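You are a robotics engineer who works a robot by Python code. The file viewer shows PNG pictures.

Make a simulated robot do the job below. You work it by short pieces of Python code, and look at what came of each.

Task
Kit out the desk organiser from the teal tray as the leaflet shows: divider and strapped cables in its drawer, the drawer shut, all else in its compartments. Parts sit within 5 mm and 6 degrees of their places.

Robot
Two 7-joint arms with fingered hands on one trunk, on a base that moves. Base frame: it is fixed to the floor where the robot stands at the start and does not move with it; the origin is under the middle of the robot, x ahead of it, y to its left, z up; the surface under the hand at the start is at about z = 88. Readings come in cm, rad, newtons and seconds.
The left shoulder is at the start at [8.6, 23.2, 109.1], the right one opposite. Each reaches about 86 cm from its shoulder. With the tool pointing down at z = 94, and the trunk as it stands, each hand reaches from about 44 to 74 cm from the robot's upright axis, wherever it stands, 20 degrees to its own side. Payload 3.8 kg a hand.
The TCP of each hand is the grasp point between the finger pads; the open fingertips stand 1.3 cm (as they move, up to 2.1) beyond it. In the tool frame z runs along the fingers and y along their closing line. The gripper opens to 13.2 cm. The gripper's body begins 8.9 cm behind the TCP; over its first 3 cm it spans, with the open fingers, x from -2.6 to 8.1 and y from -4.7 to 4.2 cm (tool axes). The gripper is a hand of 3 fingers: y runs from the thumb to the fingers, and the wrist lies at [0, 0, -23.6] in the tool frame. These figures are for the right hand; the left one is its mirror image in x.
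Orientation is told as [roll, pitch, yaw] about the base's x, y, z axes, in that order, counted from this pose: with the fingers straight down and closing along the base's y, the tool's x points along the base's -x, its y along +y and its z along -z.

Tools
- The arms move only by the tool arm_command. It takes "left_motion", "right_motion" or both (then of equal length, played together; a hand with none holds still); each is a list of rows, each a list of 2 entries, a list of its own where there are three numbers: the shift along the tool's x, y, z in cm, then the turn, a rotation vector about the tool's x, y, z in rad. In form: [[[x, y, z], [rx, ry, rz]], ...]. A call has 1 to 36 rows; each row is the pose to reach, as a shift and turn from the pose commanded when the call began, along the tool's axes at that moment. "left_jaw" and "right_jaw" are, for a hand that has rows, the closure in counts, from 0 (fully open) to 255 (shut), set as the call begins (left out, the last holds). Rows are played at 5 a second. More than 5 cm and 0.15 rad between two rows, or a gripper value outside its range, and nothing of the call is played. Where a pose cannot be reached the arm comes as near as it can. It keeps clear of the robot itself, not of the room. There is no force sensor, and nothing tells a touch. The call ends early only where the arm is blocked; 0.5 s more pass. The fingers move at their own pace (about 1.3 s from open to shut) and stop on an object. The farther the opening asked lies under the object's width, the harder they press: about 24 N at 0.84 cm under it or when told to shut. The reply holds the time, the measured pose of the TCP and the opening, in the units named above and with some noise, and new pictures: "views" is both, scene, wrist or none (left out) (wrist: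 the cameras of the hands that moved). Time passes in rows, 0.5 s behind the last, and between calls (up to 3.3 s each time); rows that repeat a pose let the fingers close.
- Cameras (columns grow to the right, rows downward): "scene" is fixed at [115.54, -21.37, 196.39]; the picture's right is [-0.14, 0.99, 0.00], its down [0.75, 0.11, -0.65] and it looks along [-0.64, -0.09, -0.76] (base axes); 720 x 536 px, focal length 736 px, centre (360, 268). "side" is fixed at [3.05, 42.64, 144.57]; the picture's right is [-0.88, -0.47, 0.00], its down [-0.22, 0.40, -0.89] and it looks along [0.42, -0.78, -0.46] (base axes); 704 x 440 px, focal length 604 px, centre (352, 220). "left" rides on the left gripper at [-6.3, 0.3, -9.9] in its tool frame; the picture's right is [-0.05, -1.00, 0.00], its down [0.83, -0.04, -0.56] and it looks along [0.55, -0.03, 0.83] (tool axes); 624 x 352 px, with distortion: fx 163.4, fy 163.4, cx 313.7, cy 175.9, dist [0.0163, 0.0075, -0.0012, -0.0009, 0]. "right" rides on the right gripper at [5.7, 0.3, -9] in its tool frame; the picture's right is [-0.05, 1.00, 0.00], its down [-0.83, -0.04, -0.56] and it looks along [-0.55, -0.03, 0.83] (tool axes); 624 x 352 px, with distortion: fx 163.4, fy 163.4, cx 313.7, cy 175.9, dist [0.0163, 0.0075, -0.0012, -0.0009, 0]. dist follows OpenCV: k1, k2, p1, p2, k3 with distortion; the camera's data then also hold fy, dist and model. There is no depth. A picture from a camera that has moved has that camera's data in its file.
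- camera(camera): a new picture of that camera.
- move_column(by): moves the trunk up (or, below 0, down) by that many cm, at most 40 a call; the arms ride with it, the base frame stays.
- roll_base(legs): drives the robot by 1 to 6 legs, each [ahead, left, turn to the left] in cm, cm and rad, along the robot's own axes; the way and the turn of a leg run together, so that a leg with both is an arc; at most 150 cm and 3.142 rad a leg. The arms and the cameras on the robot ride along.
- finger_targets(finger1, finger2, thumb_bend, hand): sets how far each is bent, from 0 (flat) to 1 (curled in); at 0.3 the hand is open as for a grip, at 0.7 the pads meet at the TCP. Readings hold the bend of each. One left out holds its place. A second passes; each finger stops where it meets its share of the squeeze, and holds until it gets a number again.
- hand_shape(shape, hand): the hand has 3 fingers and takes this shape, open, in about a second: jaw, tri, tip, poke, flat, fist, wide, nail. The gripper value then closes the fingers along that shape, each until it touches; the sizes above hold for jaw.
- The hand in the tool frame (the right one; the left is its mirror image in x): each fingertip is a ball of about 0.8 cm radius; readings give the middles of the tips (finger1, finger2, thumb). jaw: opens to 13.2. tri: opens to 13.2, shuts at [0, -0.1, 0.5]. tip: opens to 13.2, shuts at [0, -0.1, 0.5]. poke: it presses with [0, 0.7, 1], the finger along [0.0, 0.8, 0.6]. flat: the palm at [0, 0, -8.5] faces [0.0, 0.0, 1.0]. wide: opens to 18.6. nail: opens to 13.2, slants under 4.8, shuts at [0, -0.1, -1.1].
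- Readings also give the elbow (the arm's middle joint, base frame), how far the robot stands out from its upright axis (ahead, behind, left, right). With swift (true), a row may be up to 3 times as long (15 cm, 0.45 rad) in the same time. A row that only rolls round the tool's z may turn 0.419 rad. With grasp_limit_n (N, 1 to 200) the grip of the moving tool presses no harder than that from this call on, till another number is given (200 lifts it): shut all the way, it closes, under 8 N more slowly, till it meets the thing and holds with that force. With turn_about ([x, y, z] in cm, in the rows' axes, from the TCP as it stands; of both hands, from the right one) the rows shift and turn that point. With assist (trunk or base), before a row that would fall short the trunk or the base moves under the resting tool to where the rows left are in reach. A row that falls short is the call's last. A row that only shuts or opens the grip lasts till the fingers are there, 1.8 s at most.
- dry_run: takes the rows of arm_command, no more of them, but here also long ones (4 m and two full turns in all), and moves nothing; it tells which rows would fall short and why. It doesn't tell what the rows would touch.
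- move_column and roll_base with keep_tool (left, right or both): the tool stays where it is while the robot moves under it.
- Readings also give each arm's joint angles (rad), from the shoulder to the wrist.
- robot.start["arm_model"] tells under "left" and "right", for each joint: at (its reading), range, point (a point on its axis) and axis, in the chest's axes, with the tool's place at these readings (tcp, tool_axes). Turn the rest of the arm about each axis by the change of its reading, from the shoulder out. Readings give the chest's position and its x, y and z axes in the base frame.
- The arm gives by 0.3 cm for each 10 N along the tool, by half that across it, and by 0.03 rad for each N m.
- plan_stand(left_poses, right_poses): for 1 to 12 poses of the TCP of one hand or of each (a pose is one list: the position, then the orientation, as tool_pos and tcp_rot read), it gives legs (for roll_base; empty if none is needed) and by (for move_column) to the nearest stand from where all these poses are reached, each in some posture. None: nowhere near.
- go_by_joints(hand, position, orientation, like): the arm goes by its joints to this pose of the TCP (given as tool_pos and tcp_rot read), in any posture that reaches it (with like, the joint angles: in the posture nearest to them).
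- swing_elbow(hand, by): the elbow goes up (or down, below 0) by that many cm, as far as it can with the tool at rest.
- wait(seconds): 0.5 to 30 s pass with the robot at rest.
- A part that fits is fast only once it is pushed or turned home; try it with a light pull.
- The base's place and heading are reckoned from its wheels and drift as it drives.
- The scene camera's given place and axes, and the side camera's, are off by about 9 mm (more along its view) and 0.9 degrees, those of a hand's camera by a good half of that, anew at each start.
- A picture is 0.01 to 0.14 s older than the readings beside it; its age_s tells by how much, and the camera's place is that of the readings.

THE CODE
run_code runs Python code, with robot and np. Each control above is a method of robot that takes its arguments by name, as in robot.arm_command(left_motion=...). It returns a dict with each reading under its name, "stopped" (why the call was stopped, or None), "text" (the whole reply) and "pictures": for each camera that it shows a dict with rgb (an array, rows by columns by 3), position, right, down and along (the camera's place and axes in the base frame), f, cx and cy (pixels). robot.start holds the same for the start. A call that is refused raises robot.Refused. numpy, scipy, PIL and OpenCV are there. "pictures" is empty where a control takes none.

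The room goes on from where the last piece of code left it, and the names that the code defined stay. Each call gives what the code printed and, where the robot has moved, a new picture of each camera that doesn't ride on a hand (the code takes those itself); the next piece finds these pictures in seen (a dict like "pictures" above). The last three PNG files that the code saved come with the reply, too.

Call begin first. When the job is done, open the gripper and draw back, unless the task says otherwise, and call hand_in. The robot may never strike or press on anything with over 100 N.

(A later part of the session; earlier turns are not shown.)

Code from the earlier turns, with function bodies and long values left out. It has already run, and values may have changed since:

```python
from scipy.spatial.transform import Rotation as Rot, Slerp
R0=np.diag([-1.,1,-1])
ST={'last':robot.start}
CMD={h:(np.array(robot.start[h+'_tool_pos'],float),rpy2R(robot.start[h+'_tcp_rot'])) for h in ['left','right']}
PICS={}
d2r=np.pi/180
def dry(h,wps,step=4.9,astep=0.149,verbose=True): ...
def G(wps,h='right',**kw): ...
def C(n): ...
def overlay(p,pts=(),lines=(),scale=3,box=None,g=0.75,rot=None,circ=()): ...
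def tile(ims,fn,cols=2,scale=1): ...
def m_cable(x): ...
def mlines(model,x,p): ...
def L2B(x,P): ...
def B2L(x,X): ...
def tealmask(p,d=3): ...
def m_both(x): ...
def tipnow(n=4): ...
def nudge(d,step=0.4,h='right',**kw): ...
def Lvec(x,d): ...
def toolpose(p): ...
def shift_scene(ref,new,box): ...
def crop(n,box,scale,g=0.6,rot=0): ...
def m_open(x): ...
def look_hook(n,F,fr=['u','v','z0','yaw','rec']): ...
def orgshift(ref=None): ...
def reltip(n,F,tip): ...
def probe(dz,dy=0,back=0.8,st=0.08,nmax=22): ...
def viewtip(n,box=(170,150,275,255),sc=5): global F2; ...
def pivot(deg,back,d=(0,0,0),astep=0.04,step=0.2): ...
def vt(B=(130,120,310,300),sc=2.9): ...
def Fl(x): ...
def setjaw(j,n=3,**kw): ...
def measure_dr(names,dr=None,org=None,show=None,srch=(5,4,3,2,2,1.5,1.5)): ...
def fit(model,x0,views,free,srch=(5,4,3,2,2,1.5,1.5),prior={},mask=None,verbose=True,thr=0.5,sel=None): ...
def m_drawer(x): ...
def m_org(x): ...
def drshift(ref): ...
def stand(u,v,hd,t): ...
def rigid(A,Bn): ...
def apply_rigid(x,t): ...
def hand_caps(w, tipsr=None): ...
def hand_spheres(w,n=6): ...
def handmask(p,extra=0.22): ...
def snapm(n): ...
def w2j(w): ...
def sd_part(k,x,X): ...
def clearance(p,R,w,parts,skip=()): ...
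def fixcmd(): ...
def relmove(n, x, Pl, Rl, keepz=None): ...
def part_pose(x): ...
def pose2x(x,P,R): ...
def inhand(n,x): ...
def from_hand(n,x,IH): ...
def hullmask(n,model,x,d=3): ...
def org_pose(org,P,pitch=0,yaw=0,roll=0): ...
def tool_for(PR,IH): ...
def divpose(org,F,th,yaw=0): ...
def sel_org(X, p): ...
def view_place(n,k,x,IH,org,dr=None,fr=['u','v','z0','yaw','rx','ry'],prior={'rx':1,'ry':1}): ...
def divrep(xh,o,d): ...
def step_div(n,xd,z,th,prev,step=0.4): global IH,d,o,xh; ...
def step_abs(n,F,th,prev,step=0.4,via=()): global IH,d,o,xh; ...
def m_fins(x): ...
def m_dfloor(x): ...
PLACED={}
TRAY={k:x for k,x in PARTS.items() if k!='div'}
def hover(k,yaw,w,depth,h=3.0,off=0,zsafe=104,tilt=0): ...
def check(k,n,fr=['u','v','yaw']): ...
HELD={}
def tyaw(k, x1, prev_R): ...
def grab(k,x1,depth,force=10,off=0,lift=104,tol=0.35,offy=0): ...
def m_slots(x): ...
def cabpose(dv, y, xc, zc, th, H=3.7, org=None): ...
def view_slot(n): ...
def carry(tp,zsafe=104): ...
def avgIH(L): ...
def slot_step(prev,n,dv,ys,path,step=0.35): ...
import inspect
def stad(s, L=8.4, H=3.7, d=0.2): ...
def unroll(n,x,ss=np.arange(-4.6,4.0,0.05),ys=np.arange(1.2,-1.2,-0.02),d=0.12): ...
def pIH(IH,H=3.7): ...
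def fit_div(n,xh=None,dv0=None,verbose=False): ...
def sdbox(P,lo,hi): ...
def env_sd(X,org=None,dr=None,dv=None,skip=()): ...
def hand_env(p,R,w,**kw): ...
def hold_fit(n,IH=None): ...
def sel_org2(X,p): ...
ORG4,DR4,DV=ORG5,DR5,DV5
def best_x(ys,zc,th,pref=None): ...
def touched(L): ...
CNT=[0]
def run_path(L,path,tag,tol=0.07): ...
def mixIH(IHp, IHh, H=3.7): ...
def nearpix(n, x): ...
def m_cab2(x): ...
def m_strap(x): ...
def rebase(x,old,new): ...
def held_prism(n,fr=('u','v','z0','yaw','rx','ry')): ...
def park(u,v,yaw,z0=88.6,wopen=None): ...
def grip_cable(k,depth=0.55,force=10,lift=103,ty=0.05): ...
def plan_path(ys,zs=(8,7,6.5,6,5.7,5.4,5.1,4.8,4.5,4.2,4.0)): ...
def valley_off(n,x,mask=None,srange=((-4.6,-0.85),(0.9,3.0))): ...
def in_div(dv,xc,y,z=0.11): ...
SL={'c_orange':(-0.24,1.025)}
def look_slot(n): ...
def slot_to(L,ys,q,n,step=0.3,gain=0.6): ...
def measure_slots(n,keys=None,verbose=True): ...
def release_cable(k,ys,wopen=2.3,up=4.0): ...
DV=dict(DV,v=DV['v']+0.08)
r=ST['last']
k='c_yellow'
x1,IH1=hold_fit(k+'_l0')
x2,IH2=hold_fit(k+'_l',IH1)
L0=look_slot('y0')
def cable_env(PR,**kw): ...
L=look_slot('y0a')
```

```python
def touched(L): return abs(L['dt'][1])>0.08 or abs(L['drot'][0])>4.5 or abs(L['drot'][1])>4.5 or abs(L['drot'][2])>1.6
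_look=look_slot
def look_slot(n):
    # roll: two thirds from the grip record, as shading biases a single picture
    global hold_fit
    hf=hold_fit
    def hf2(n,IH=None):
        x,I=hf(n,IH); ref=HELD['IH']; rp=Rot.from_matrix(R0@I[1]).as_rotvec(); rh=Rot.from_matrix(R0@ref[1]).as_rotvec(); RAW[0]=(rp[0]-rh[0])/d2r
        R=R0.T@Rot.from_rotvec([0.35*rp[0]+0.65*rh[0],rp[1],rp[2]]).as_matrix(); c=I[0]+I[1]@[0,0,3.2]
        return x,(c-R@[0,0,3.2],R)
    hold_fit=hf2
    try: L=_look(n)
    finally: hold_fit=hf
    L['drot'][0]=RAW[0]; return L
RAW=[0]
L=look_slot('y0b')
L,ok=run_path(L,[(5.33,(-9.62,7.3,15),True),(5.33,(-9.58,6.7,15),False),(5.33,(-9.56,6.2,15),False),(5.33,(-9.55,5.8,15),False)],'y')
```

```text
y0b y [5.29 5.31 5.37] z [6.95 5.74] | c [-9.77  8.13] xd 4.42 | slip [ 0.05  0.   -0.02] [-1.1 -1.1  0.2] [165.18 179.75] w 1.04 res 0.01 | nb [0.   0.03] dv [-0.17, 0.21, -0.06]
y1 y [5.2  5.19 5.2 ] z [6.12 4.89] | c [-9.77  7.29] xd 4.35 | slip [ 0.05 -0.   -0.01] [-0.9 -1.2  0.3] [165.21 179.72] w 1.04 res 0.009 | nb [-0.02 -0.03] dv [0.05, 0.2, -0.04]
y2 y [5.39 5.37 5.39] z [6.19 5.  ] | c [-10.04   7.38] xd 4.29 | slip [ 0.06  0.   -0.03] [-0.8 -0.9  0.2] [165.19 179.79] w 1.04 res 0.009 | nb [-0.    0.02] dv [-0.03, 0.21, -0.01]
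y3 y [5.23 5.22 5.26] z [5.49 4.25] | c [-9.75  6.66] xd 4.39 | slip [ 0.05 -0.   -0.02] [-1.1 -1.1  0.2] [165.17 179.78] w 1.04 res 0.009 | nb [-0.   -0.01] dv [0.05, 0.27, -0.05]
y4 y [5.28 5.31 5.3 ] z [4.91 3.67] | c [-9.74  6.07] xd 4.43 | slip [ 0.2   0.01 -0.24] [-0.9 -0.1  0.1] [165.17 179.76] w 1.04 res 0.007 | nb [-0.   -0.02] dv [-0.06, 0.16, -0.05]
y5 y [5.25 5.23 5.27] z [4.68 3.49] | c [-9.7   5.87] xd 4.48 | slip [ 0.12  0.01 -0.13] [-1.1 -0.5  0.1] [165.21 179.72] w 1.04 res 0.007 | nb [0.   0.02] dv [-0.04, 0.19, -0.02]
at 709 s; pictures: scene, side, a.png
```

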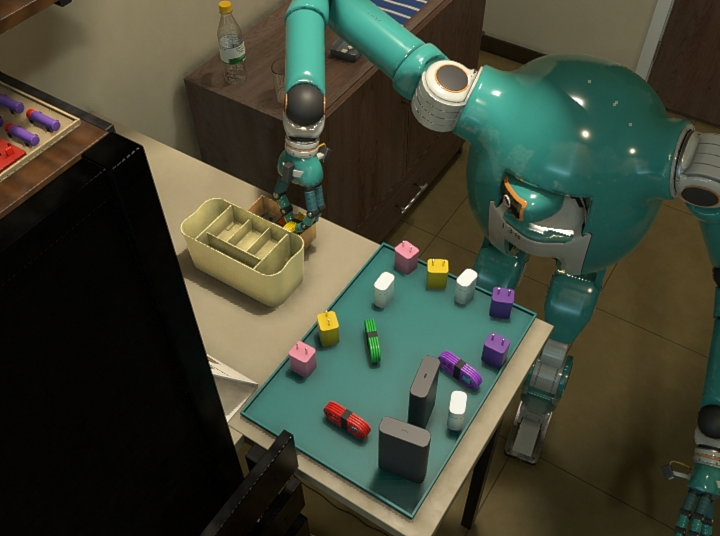

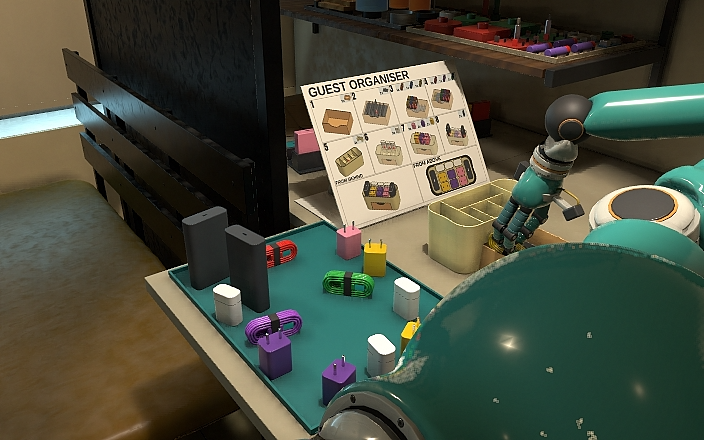

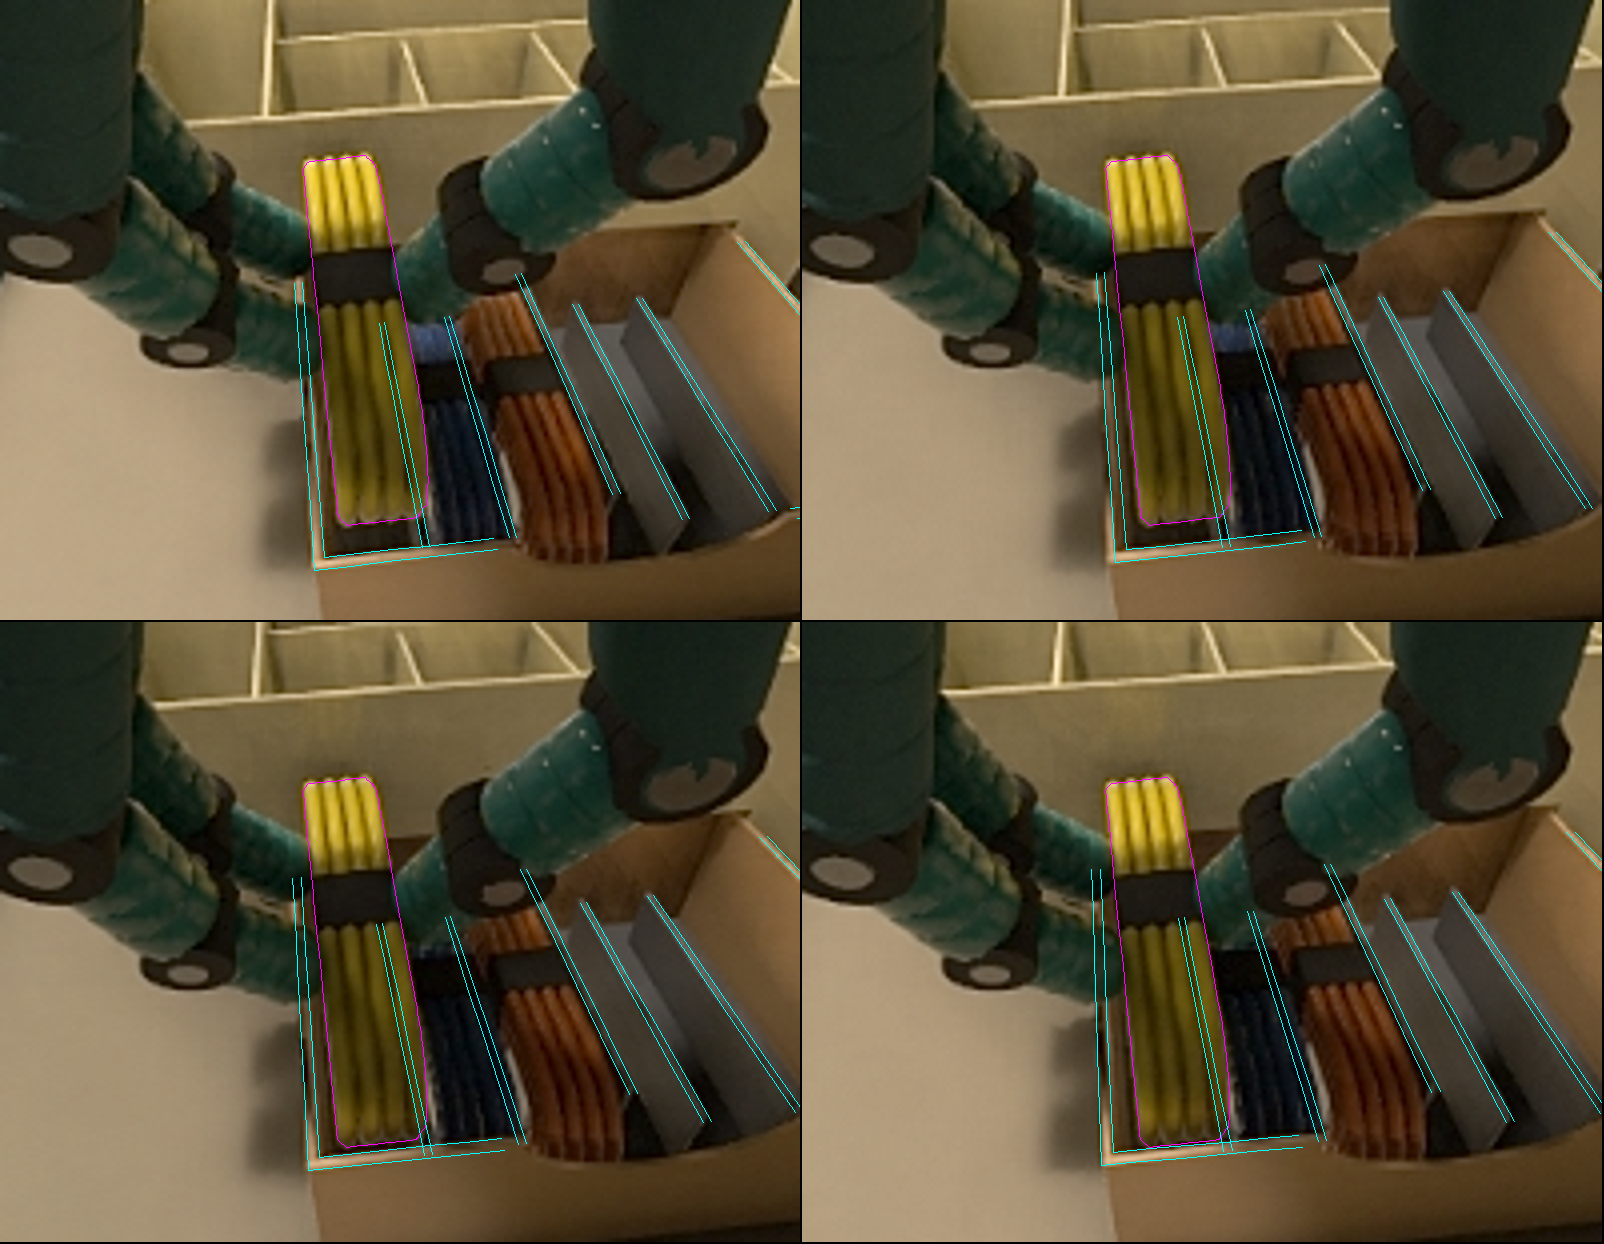

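```python
L,ok=run_path(L,[(5.34,(-9.55,5.45,15),False),(5.33,(-9.55,5.12,14),False)],'y')
print(hand_env(*toolpose(L['n']),1.1))
```

```text
y6 y [5.21 5.19 5.24] z [4.14 2.92] | c [-9.81  5.31] xd 4.47 | slip [-0.19 -0.03  0.37] [-1.5 -3.   0.2] [165.23 179.71] w 1.03 res 0.006 | nb [-0.03 -0.01] dv [-0.05, 0.13, -0.06]
TOUCH
{'side': 0.44, 'c_blue': 1.26, 'c_orange': 1.9}
at 710 s; pictures: scene, side, a.png
```

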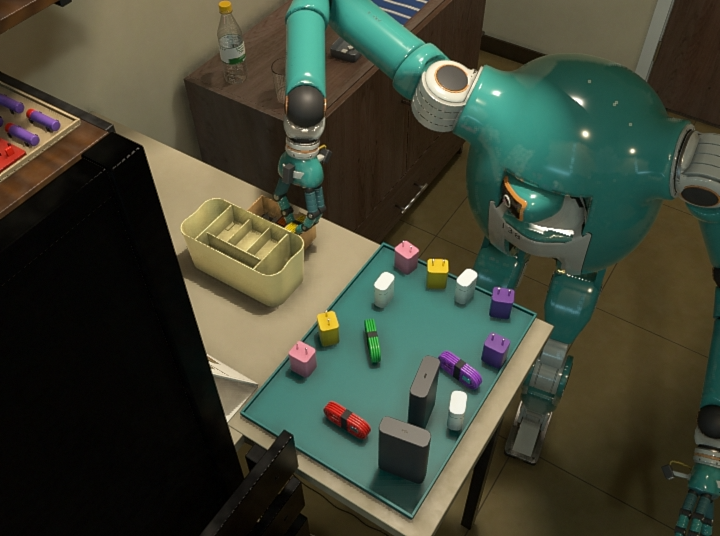

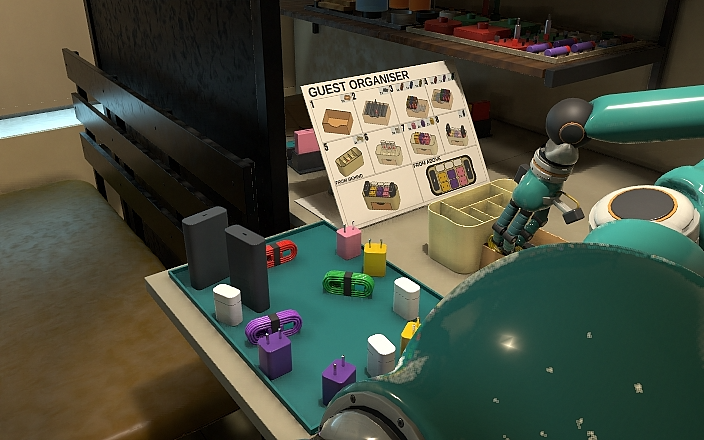

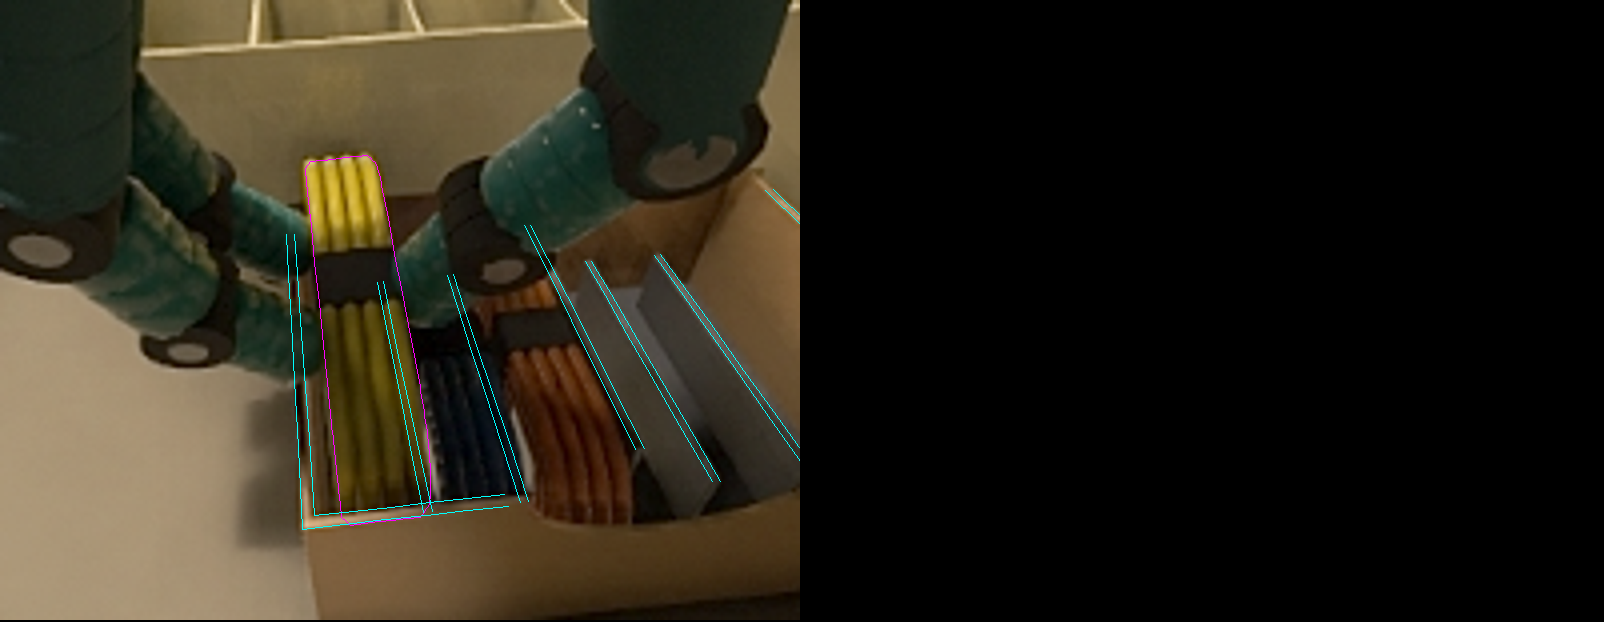

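```python
nudge(Lvec(DV,[0.08,0.1,-0.2]),0.2); L=look_slot('y7'); print(hand_env(*toolpose(L['n']),1.1))
assert 5.15<L['e'][:,1].min() and L['e'][:,1].max()<5.5 and abs(nearpix('y7',L['xh'])[0]-165.2)<0.3
release_cable('c_yellow',5.3,wopen=2.2)
```

```text
y7 y [5.31 5.33 5.39] z [4.02 2.81] | c [-9.72  5.2 ] xd 4.47 | slip [-0.35 -0.08  0.52] [-1.9 -1.6 -0.2] [165.22 179.61] w 0.93 res 0.008 | nb [-0.    0.02] dv [0.02, 0.16, -0.03]
{'side': 0.33, 'c_blue': 1.15, 'c_orange': 1.99}
c_yellow_r0 c_orange in div [-0.31  1.02] x in drawer 4.54 q [ 0.89 38.  ]
c_yellow_r0 c_blue in div [-0.24  3.13] x in drawer 4.61 q [ 0.88 38.  ]
c_yellow_r0 c_yellow in div [-0.39  5.13] x in drawer 4.47 q [ 0.79 38.  ]
c_yellow_r1 c_orange in div [-0.31  1.02] x in drawer 4.43 q [ 0.91 38.  ]
c_yellow_r1 c_blue in div [-0.25  3.09] x in drawer 4.46 q [ 0.83 38.  ]
c_yellow_r1 c_yellow in div [-0.41  5.11] x in drawer 4.26 q [ 0.99 38.  ]
dv [0.01, 0.26, -0.06] dr [0.24, -0.1, -0.67, -0.25]
at 717 s; pictures: scene, side, a.png
```

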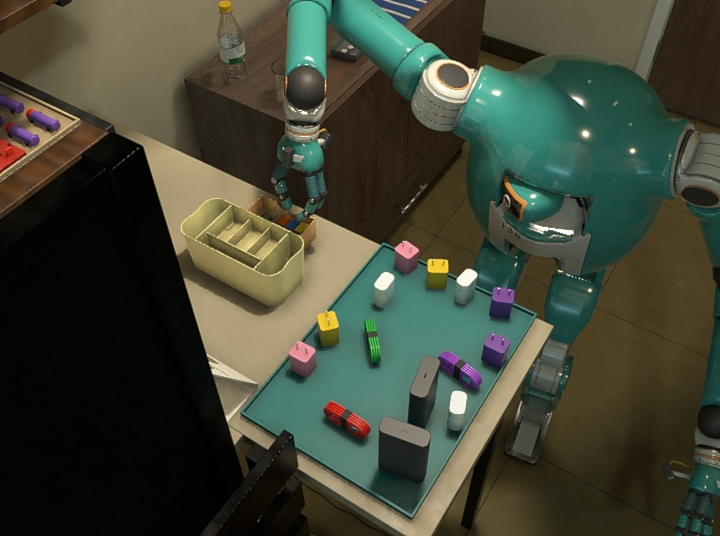

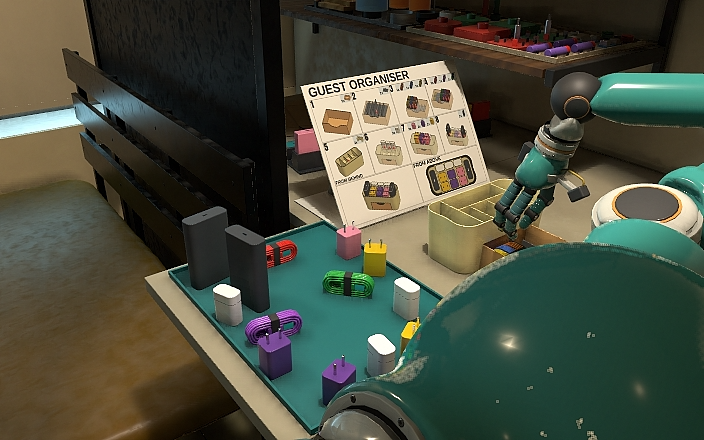

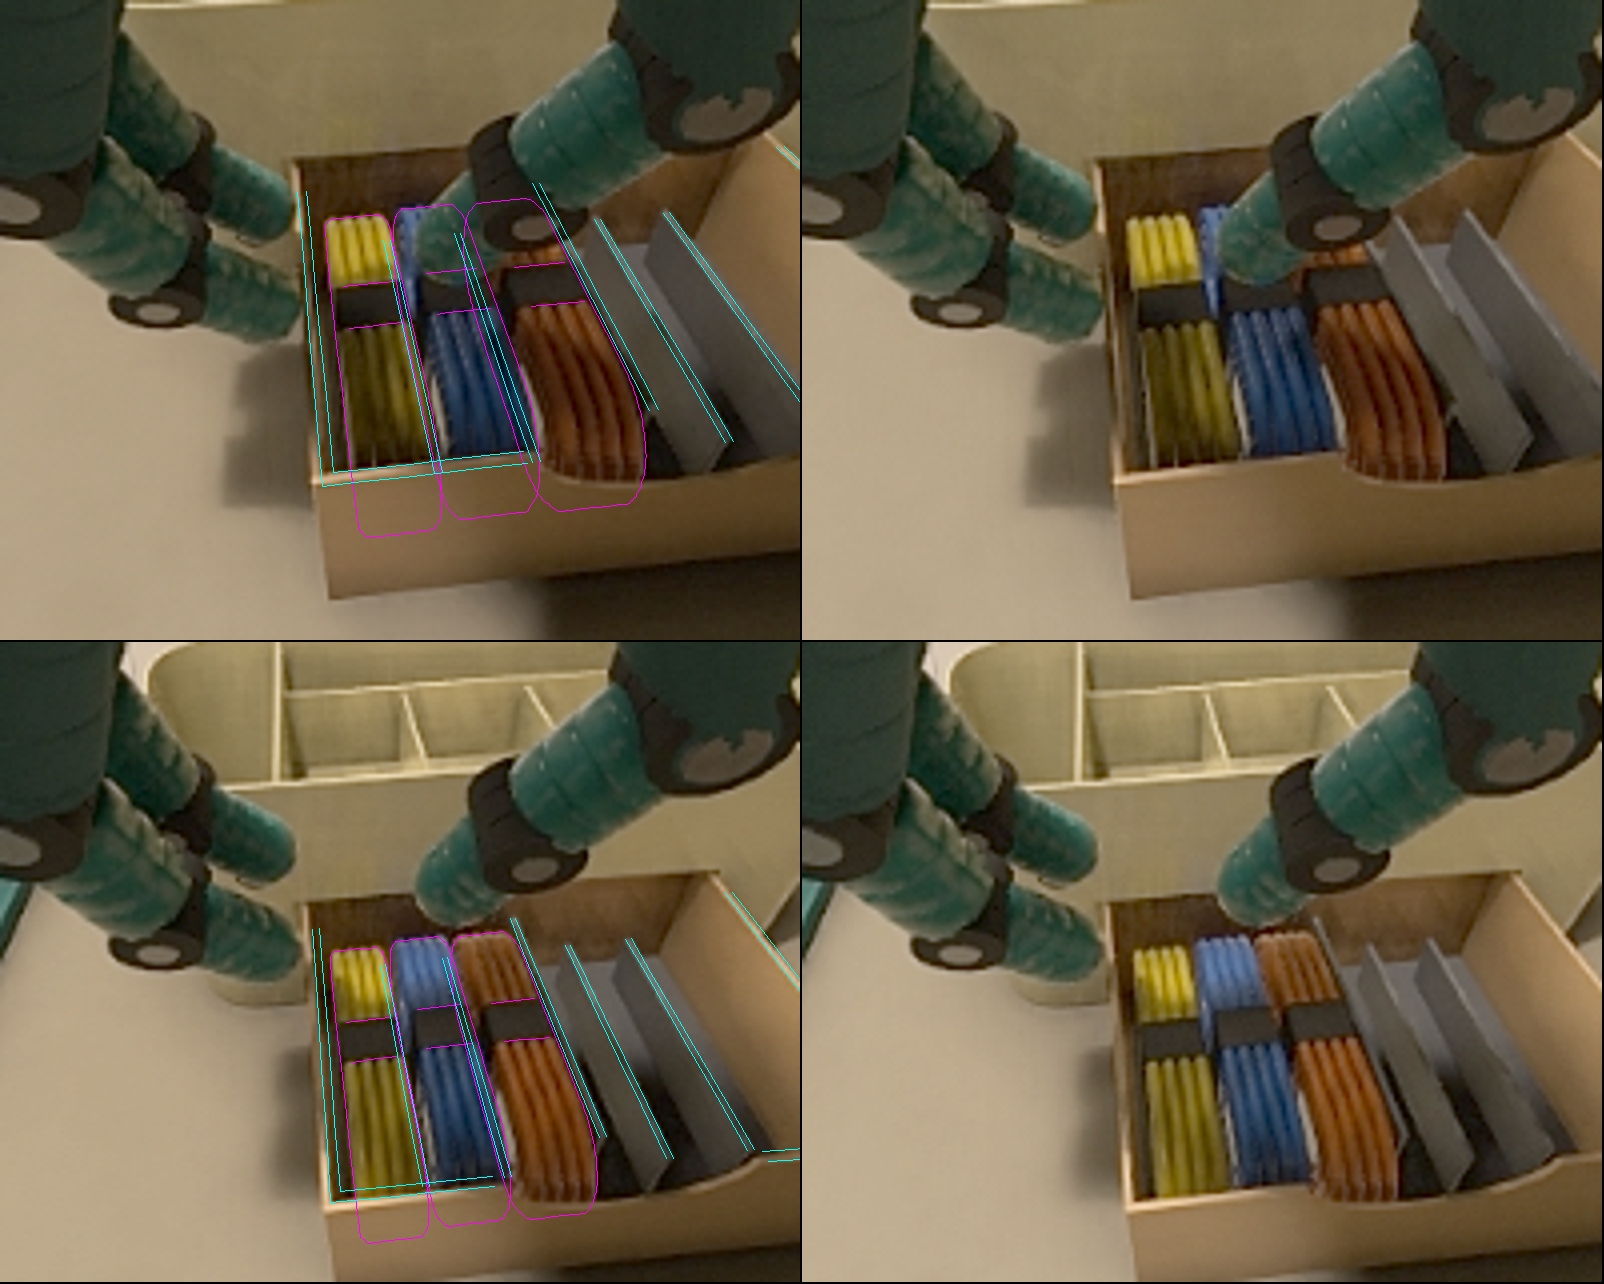

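```python
SL['c_yellow']=(-0.33,5.12); SL['c_blue']=(-0.17,3.09); SL['c_orange']=(-0.23,1.02)
for k in SL: PLACED[k]=in_div(DV,*SL[k])
exec(inspect.getsource(grip_cable).replace("1.15<r","0.9<r"))
x1,im=hover('c_green',TRAY['c_green']['yaw'],3.0,0.55,zsafe=104)
assert np.hypot(x1['u']-TRAY['c_green']['u'],x1['v']-TRAY['c_green']['v'])<0.5
TRAY['c_green']=x1
tile([im]+grip_cable('c_green',lift=103.5),'b.png',cols=3)
pp=plan_path(-1.045,zs=(8,6.5,6,5.7,5.4,5.1,4.8,4.5,4.3,4.1))
carry(tool_for(cabpose(DV,-1.2,-10.2,8.2,-15),HELD['IH']),103.5)
L0=look_slot('g0'); tile([L0['im'],crop('g0',(225,110,425,265),4,g=0.6)],'a.png')
```

```text
clearance {'yellow2': 1.8, 'pink2': 5.48, 'case3': 5.83}
{'u': 51.53, 'v': -11.0, 'yaw': 39.6} n 181 med 0.18 sd [0.02 0.02 0.29]
c_green moved by [np.float64(-0.09), np.float64(0.07), np.float64(-0.96)] tcp in part [ 0.07 -0.17  6.44] .02 -0.13 -0.18] rot_err [-0.001, -0.003, 0.004] w 2.84 q [1.897, 1.173, -1.319, 1.854, 1.745, -1.548, -1.11] elb [19.49, -49.21, 118.87] stopped None
   top in hand [0.06 0.09 1.63] yaw 0.4 e [0.06 0.04 1.52] res 0.007 rx 1.3
   top in hand [-0.    0.02  0.16] yaw 0.1 e [-0.   -0.03  0.11] res 0.007 rx 1.3
width 1.35
   before bottom [-0.01  0.09  3.86] top [-0.    0.02  0.16] rot [ 1.2 -0.1  0.1]
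   lifted bottom [-0.04  0.03  3.8 ] top [-0.    0.05  0.1 ] rot [-0.3 -0.6  0.3]
   high   bottom [ 0.02 -0.    3.79] top [-0.04  0.04  0.09] rot [-0.7  0.8  0.2] w 1.35
[-10.1, 8.0, -16.0] {'org': 0.51, 'back': 2.12, 'front': 2.21} {'org': 1.83, 'c_orange': 3.76, 'tall': 3.99}
[-10.1, 6.5, -16.0] {'org': 0.56, 'back': 1.53, 'front': 1.0} {'org': 1.43, 'c_orange': 2.26, 'tall': 2.49}
[-10.0, 6.0, -18.0] {'org': 0.51, 'back': 1.39, 'front': 0.81} {'org': 1.02, 'c_orange': 1.7, 'tall': 1.94}
[-10.0, 5.7, -16.0] {'org': 0.52, 'back': 1.37, 'front': 0.59} {'org': 1.11, 'c_orange': 1.46, 'tall': 1.7}
[-9.9, 5.4, -18.0] {'org': 0.57, 'back': 1.29, 'front': 0.53} {'org': 0.64, 'c_orange': 1.1, 'tall': 1.34}
[-9.7, 5.1, -16.0] {'org': 0.47, 'back': 1.07, 'front': 0.45} {'org': 0.54, 'c_orange': 0.85, 'tall': 1.09}
[-9.5, 4.8, -14.0] {'org': 0.41, 'back': 0.85, 'front': 0.45} {'org': 0.47, 'c_orange': 0.6, 'tall': 0.84}
[-9.4, 4.5, -12.0] {'org': 0.46, 'back': 0.73, 'front': 0.43} {'c_orange': 0.35, 'org': 0.52, 'tall': 0.6}
[-9.3, 4.3, -10.0] {'org': 0.48, 'back': 0.61, 'front': 0.48} {'c_orange': 0.19, 'tall': 0.45, 'org': 0.61}
[-9.2, 4.1, -8.0] {'org': 0.5, 'back': 0.5, 'front': 0.56} {'c_orange': 0.04, 'tall': 0.3, 'org': 0.71}
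g0 y [-1.22 -1.27 -1.22] z [5.7  6.92] | c [-10.01   8.1 ] xd 4.11 | slip [-0.03 -0.01  0.03] [-0.5  2.   0.2] [164.89 178.65] w 1.3 res 0.006 | nb [-0.04 -0.04] dv [-0.07, 0.0, 0.0]
at 736 s; pictures: scene, side, a.png
```

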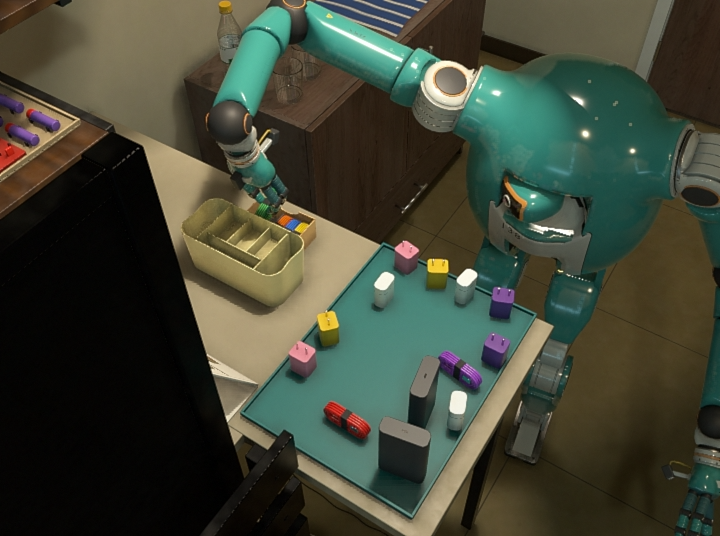

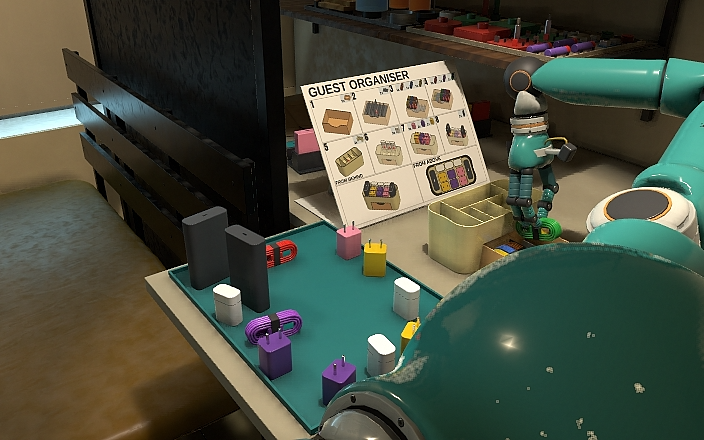

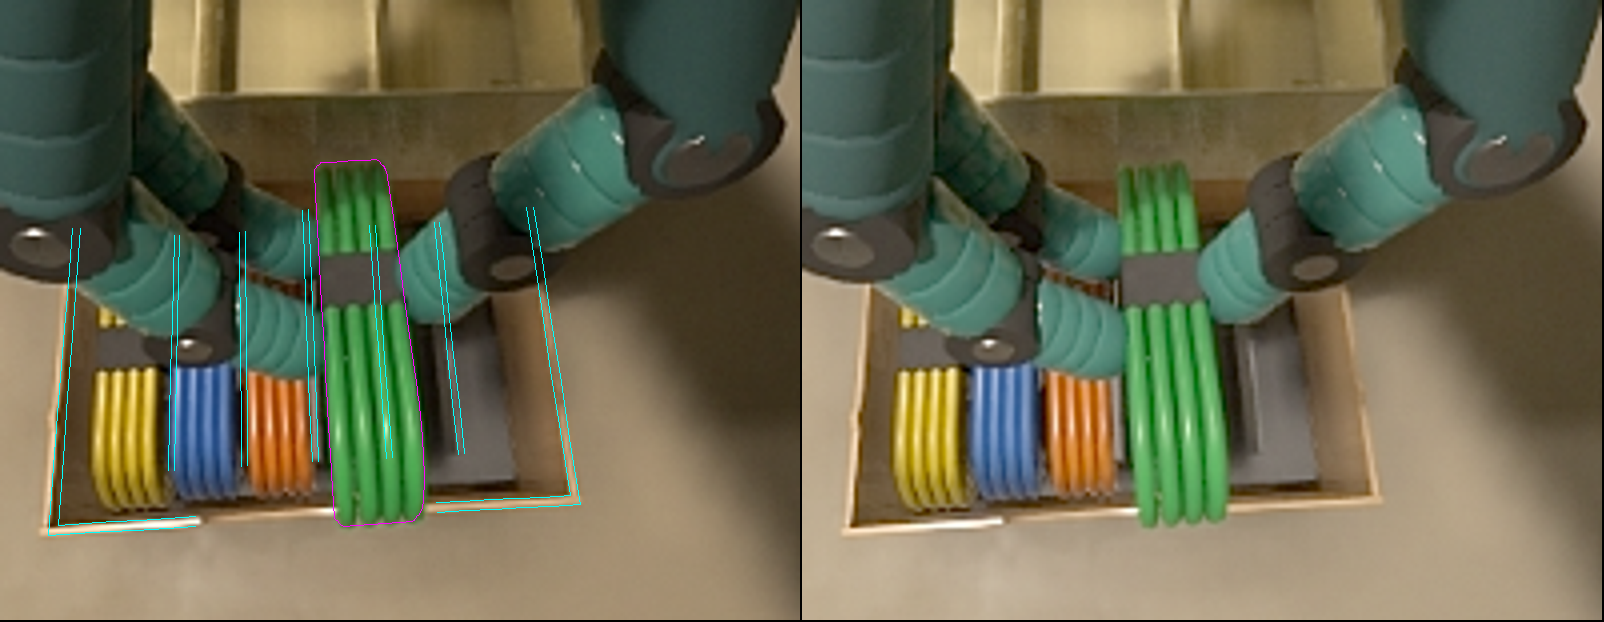

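```python
def sig(n):
    x=from_hand(n,HELD['x'],HELD['IHs']); a=valley_off(n,x,None,((-2.2,-0.85),))[0]; b=valley_off(n,x,None,((-4.2,-2.6),))[0]
    return np.r_[a,b,nearpix(n,x)]
def touched(L):
    d=sig(L['n'])-HELD['sig']; print('      touch signals',d.round(2))
    return abs(d[0])>0.06 or abs(d[1])>0.08 or abs(d[2]+d[3])/2>0.55
def start_slot(L0):
    HELD['IH']=avgIH([HELD['IH'],L0['IH']]); HELD['IHs']=HELD['IH']; HELD['sig']=sig(L0['n']); CNT[0]=0
start_slot(L0)
L,ok=run_path(L0,[(-1.2,(-10.15,7.2,-15),True),(-1.18,(-10.12,6.5,-15),False),(-1.1,(-10.05,6.0,-16),False),(-1.045,(-9.92,5.55,-16),True)],'g')
```

```text
g1 y [-1.28 -1.27 -1.27] z [4.62 5.83] | c [-10.07   7.01] xd 3.96 | slip [-0.   -0.   -0.01] [-0.4  0.9  0.1] [164.86 178.61] w 1.3 res 0.006 | nb [-0.08 -0.08] dv [0.01, 0.01, -0.0]
      touch signals [ 0.   -0.   -0.03 -0.03]
g2 y [-1.3  -1.25 -1.3 ] z [4.63 5.84] | c [-10.09   7.02] xd 3.95 | slip [ 0.01 -0.03 -0.03] [ 0.   0.5 -0.3] [164.97 178.9 ] w 1.35 res 0.006 | nb [-0.11 -0.12] dv [0.08, -0.06, -0.0]
      touch signals [-0.02 -0.    0.06  0.24]
g3 y [-1.26 -1.3  -1.31] z [4.97 6.19] | c [-10.11   7.36] xd 3.93 | slip [ 0.01 -0.02 -0.04] [ 0.   0.5 -0.2] [165.   178.86] w 1.35 res 0.007 | nb [-0.06 -0.06] dv [0.08, -0.05, -0.0]
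      touch signals [-0.02  0.    0.09  0.2 ]
g4 y [-1.31 -1.27 -1.3 ] z [4.03 5.23] | c [-10.04   6.42] xd 4.02 | slip [-0.   -0.03 -0.02] [ 0.   0.7 -0.3] [165.03 178.87] w 1.35 res 0.006 | nb [-0.08 -0.05] dv [-0.07, 0.12, -0.0]
      touch signals [-0.02 -0.    0.12  0.21]
g5 y [-1.08 -1.08 -1.11] z [3.51 4.8 ] | c [-9.99  5.93] xd 4.07 | slip [-0.01 -0.03 -0.02] [ 0.   0.8 -0.3] [164.97 178.79] w 1.35 res 0.006 | nb [-0.09 -0.09] dv [0.14, -0.0, -0.01]
      touch signals [-0.02 -0.    0.06  0.13]
g6 y [-1.15 -1.13 -1.13] z [3.17 4.47] | c [-10.08   5.6 ] xd 4.02 | slip [-0.03 -0.03  0.02] [-0.   0.7 -0.4] [164.91 178.8 ] w 1.35 res 0.006 | nb [-0.05 -0.03] dv [0.01, -0.0, -0.0]
      touch signals [-0.02  0.01 -0.01  0.13]
g7 y [-1.04 -1.02 -1.02] z [3.22 4.51] | c [-9.64  5.64] xd 4.3 | slip [ 0.   -0.03 -0.02] [ 0.   0.7 -0.4] [164.96 178.84] w 1.35 res 0.006 | nb [-0.09 -0.1 ] dv [-0.1, 0.02, -0.0]
      touch signals [-0.02  0.01  0.05  0.17]
at 745 s; pictures: scene, side, a.png
```

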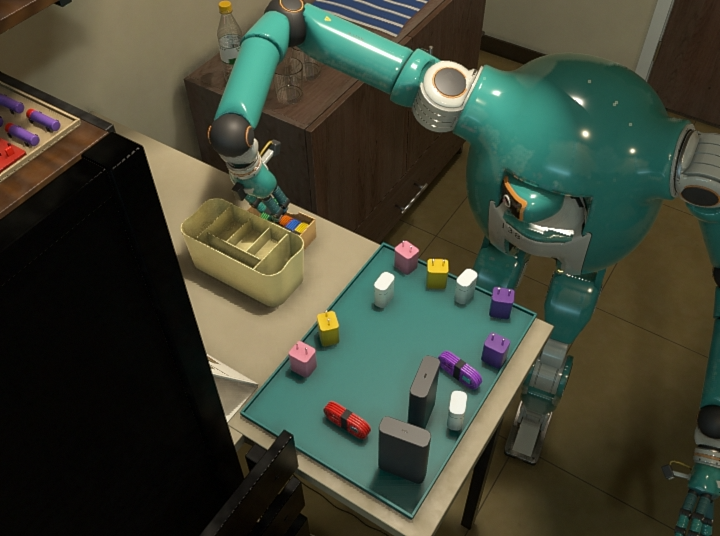

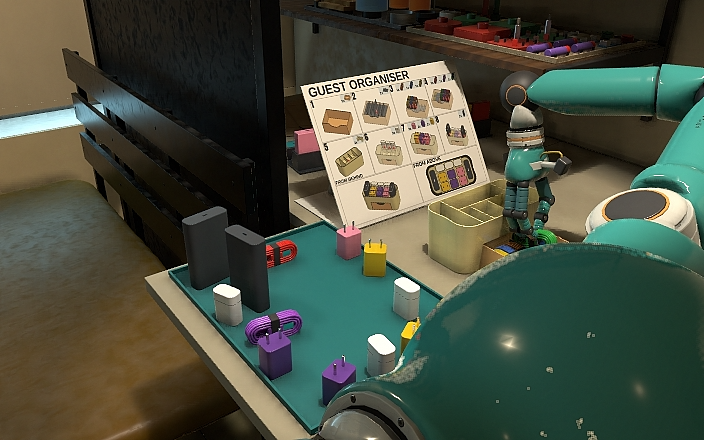

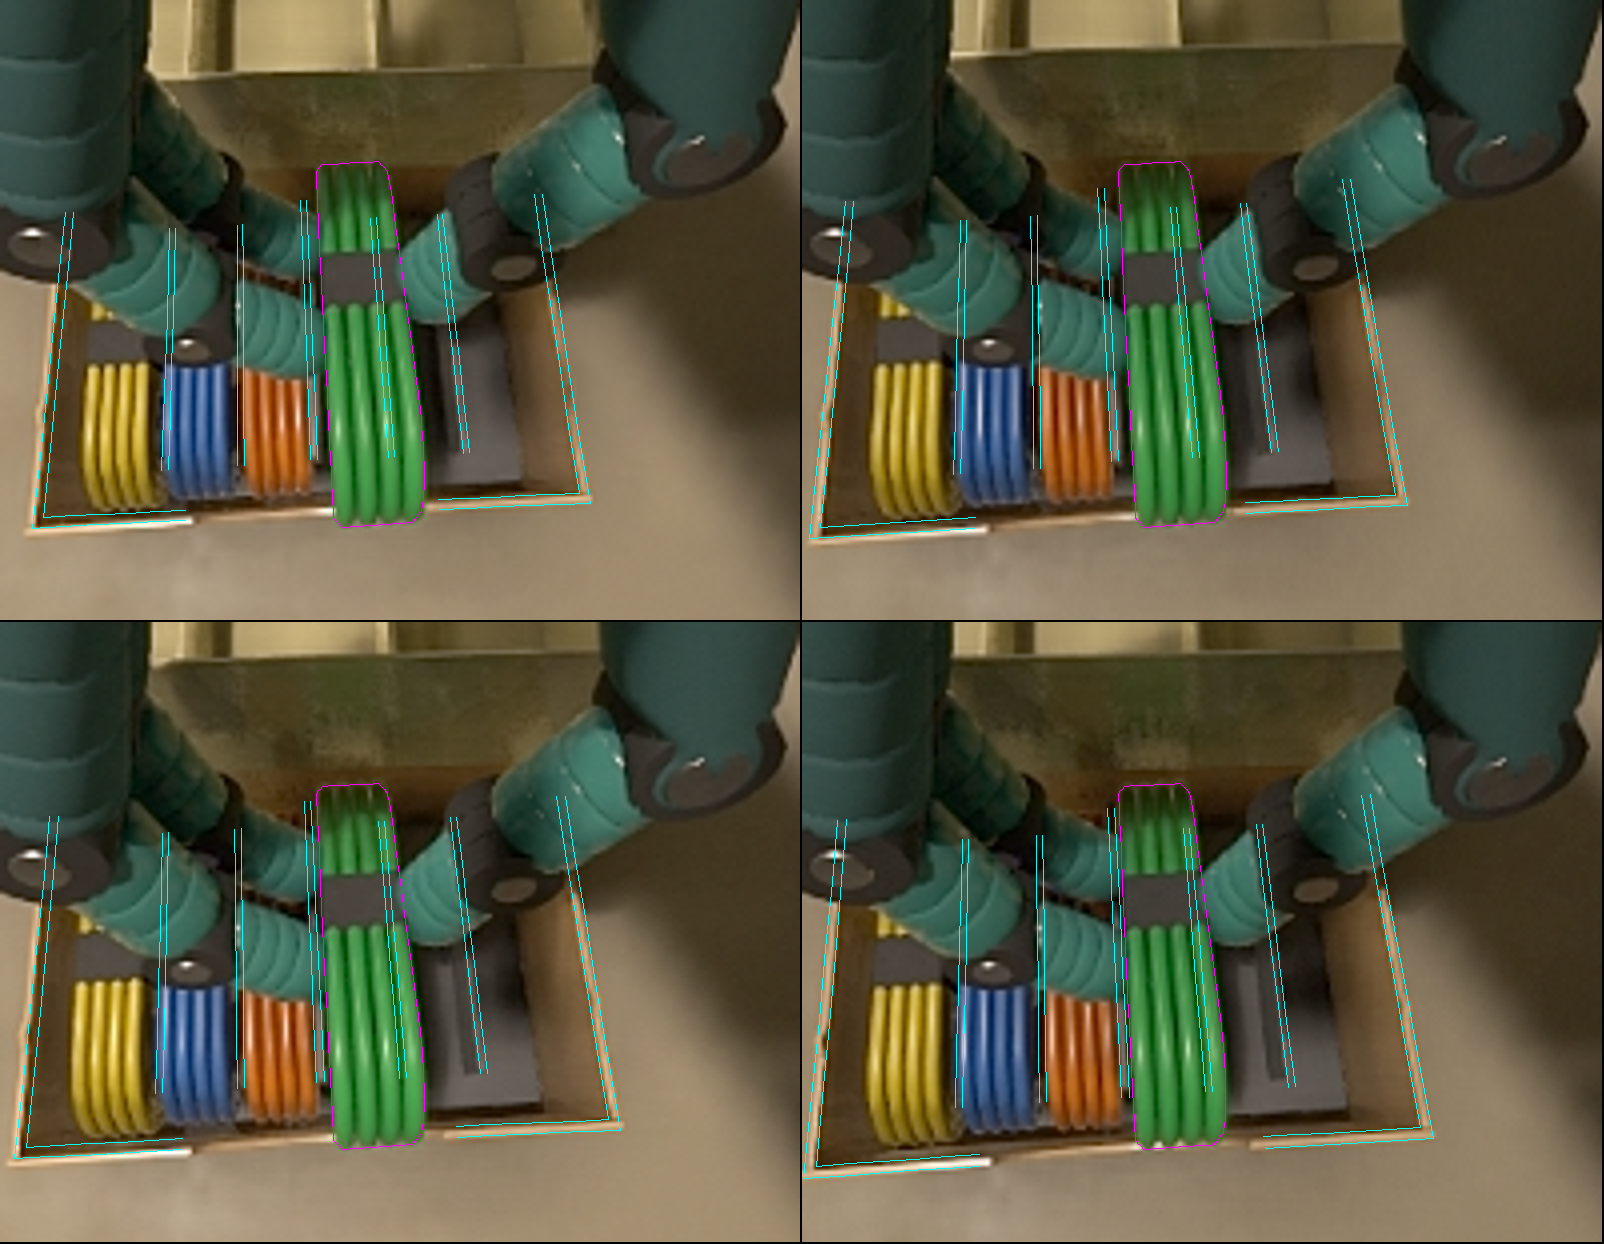

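```python
L,ok=run_path(L,[(-1.045,(-9.75,5.2,-16),False),(-1.045,(-9.52,4.85,-14),False),(-1.045,(-9.36,4.55,-12),False),(-1.045,(-9.15,4.3,-8),False),(-1.045,(-9.03,4.1,-4),False)],'g')
print(hand_env(*toolpose(L['n']),1.3))
```

```text
g8 y [-1.07 -1.05 -1.07] z [2.7  4.02] | c [-9.66  5.14] xd 4.31 | slip [-0.06 -0.03  0.04] [-0.   0.9 -0.4] [164.9  178.78] w 1.35 res 0.005 | nb [-0.08] dv [0.01, 0.08, -0.0]
      touch signals [-0.01  0.01 -0.01  0.12]
g9 y [-0.98 -1.01 -1.04] z [2.52 3.66] | c [-9.59  4.88] xd 4.51 | slip [ 0.05 -0.02 -0.07] [ 0.   0.9 -0.5] [164.91 178.82] w 1.35 res 0.006 | nb [-0.08 -0.1 ] dv [0.04, -0.02, -0.01]
      touch signals [-0.01  0.01  0.    0.15]
g10 y [-1.15 -1.09 -1.12] z [2.3  3.26] | c [-9.37  4.59] xd 4.66 | slip [ 0.01 -0.05 -0.02] [-0.2  0.7 -0.8] [164.94 178.82] w 1.35 res 0.006 | nb [-0.05 -0.04] dv [-0.06, -0.04, -0.0]
      touch signals [-0.02 -0.    0.01  0.15]
g11 y [-1.19 -1.11 -1.13] z [2.09 2.75] | c [-9.19  4.25] xd 4.91 | slip [ 0.02 -0.06 -0.02] [-0.3 -1.7 -1.2] [164.96 178.84] w 1.35 res 0.005 | nb [-0.07 -0.08] dv [0.06, 0.08, -0.01]
      touch signals [-0.02  0.01  0.02  0.17]
g12 y [-1.02 -0.93 -0.98] z [2.08 2.44] | c [-9.04  4.1 ] xd 5.01 | slip [ 0.06 -0.04 -0.09] [-0.5 -2.1 -1.6] [164.84 178.72] w 1.35 res 0.006 | nb [-0.04 -0.02] dv [0.08, 0.01, -0.01]
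      touch signals [ 0.01  0.05 -0.08  0.04]
{'c_orange': 0.18, 'tall': 0.5, 'org': 1.1}
at 752 s; pictures: scene, side, a.png
```

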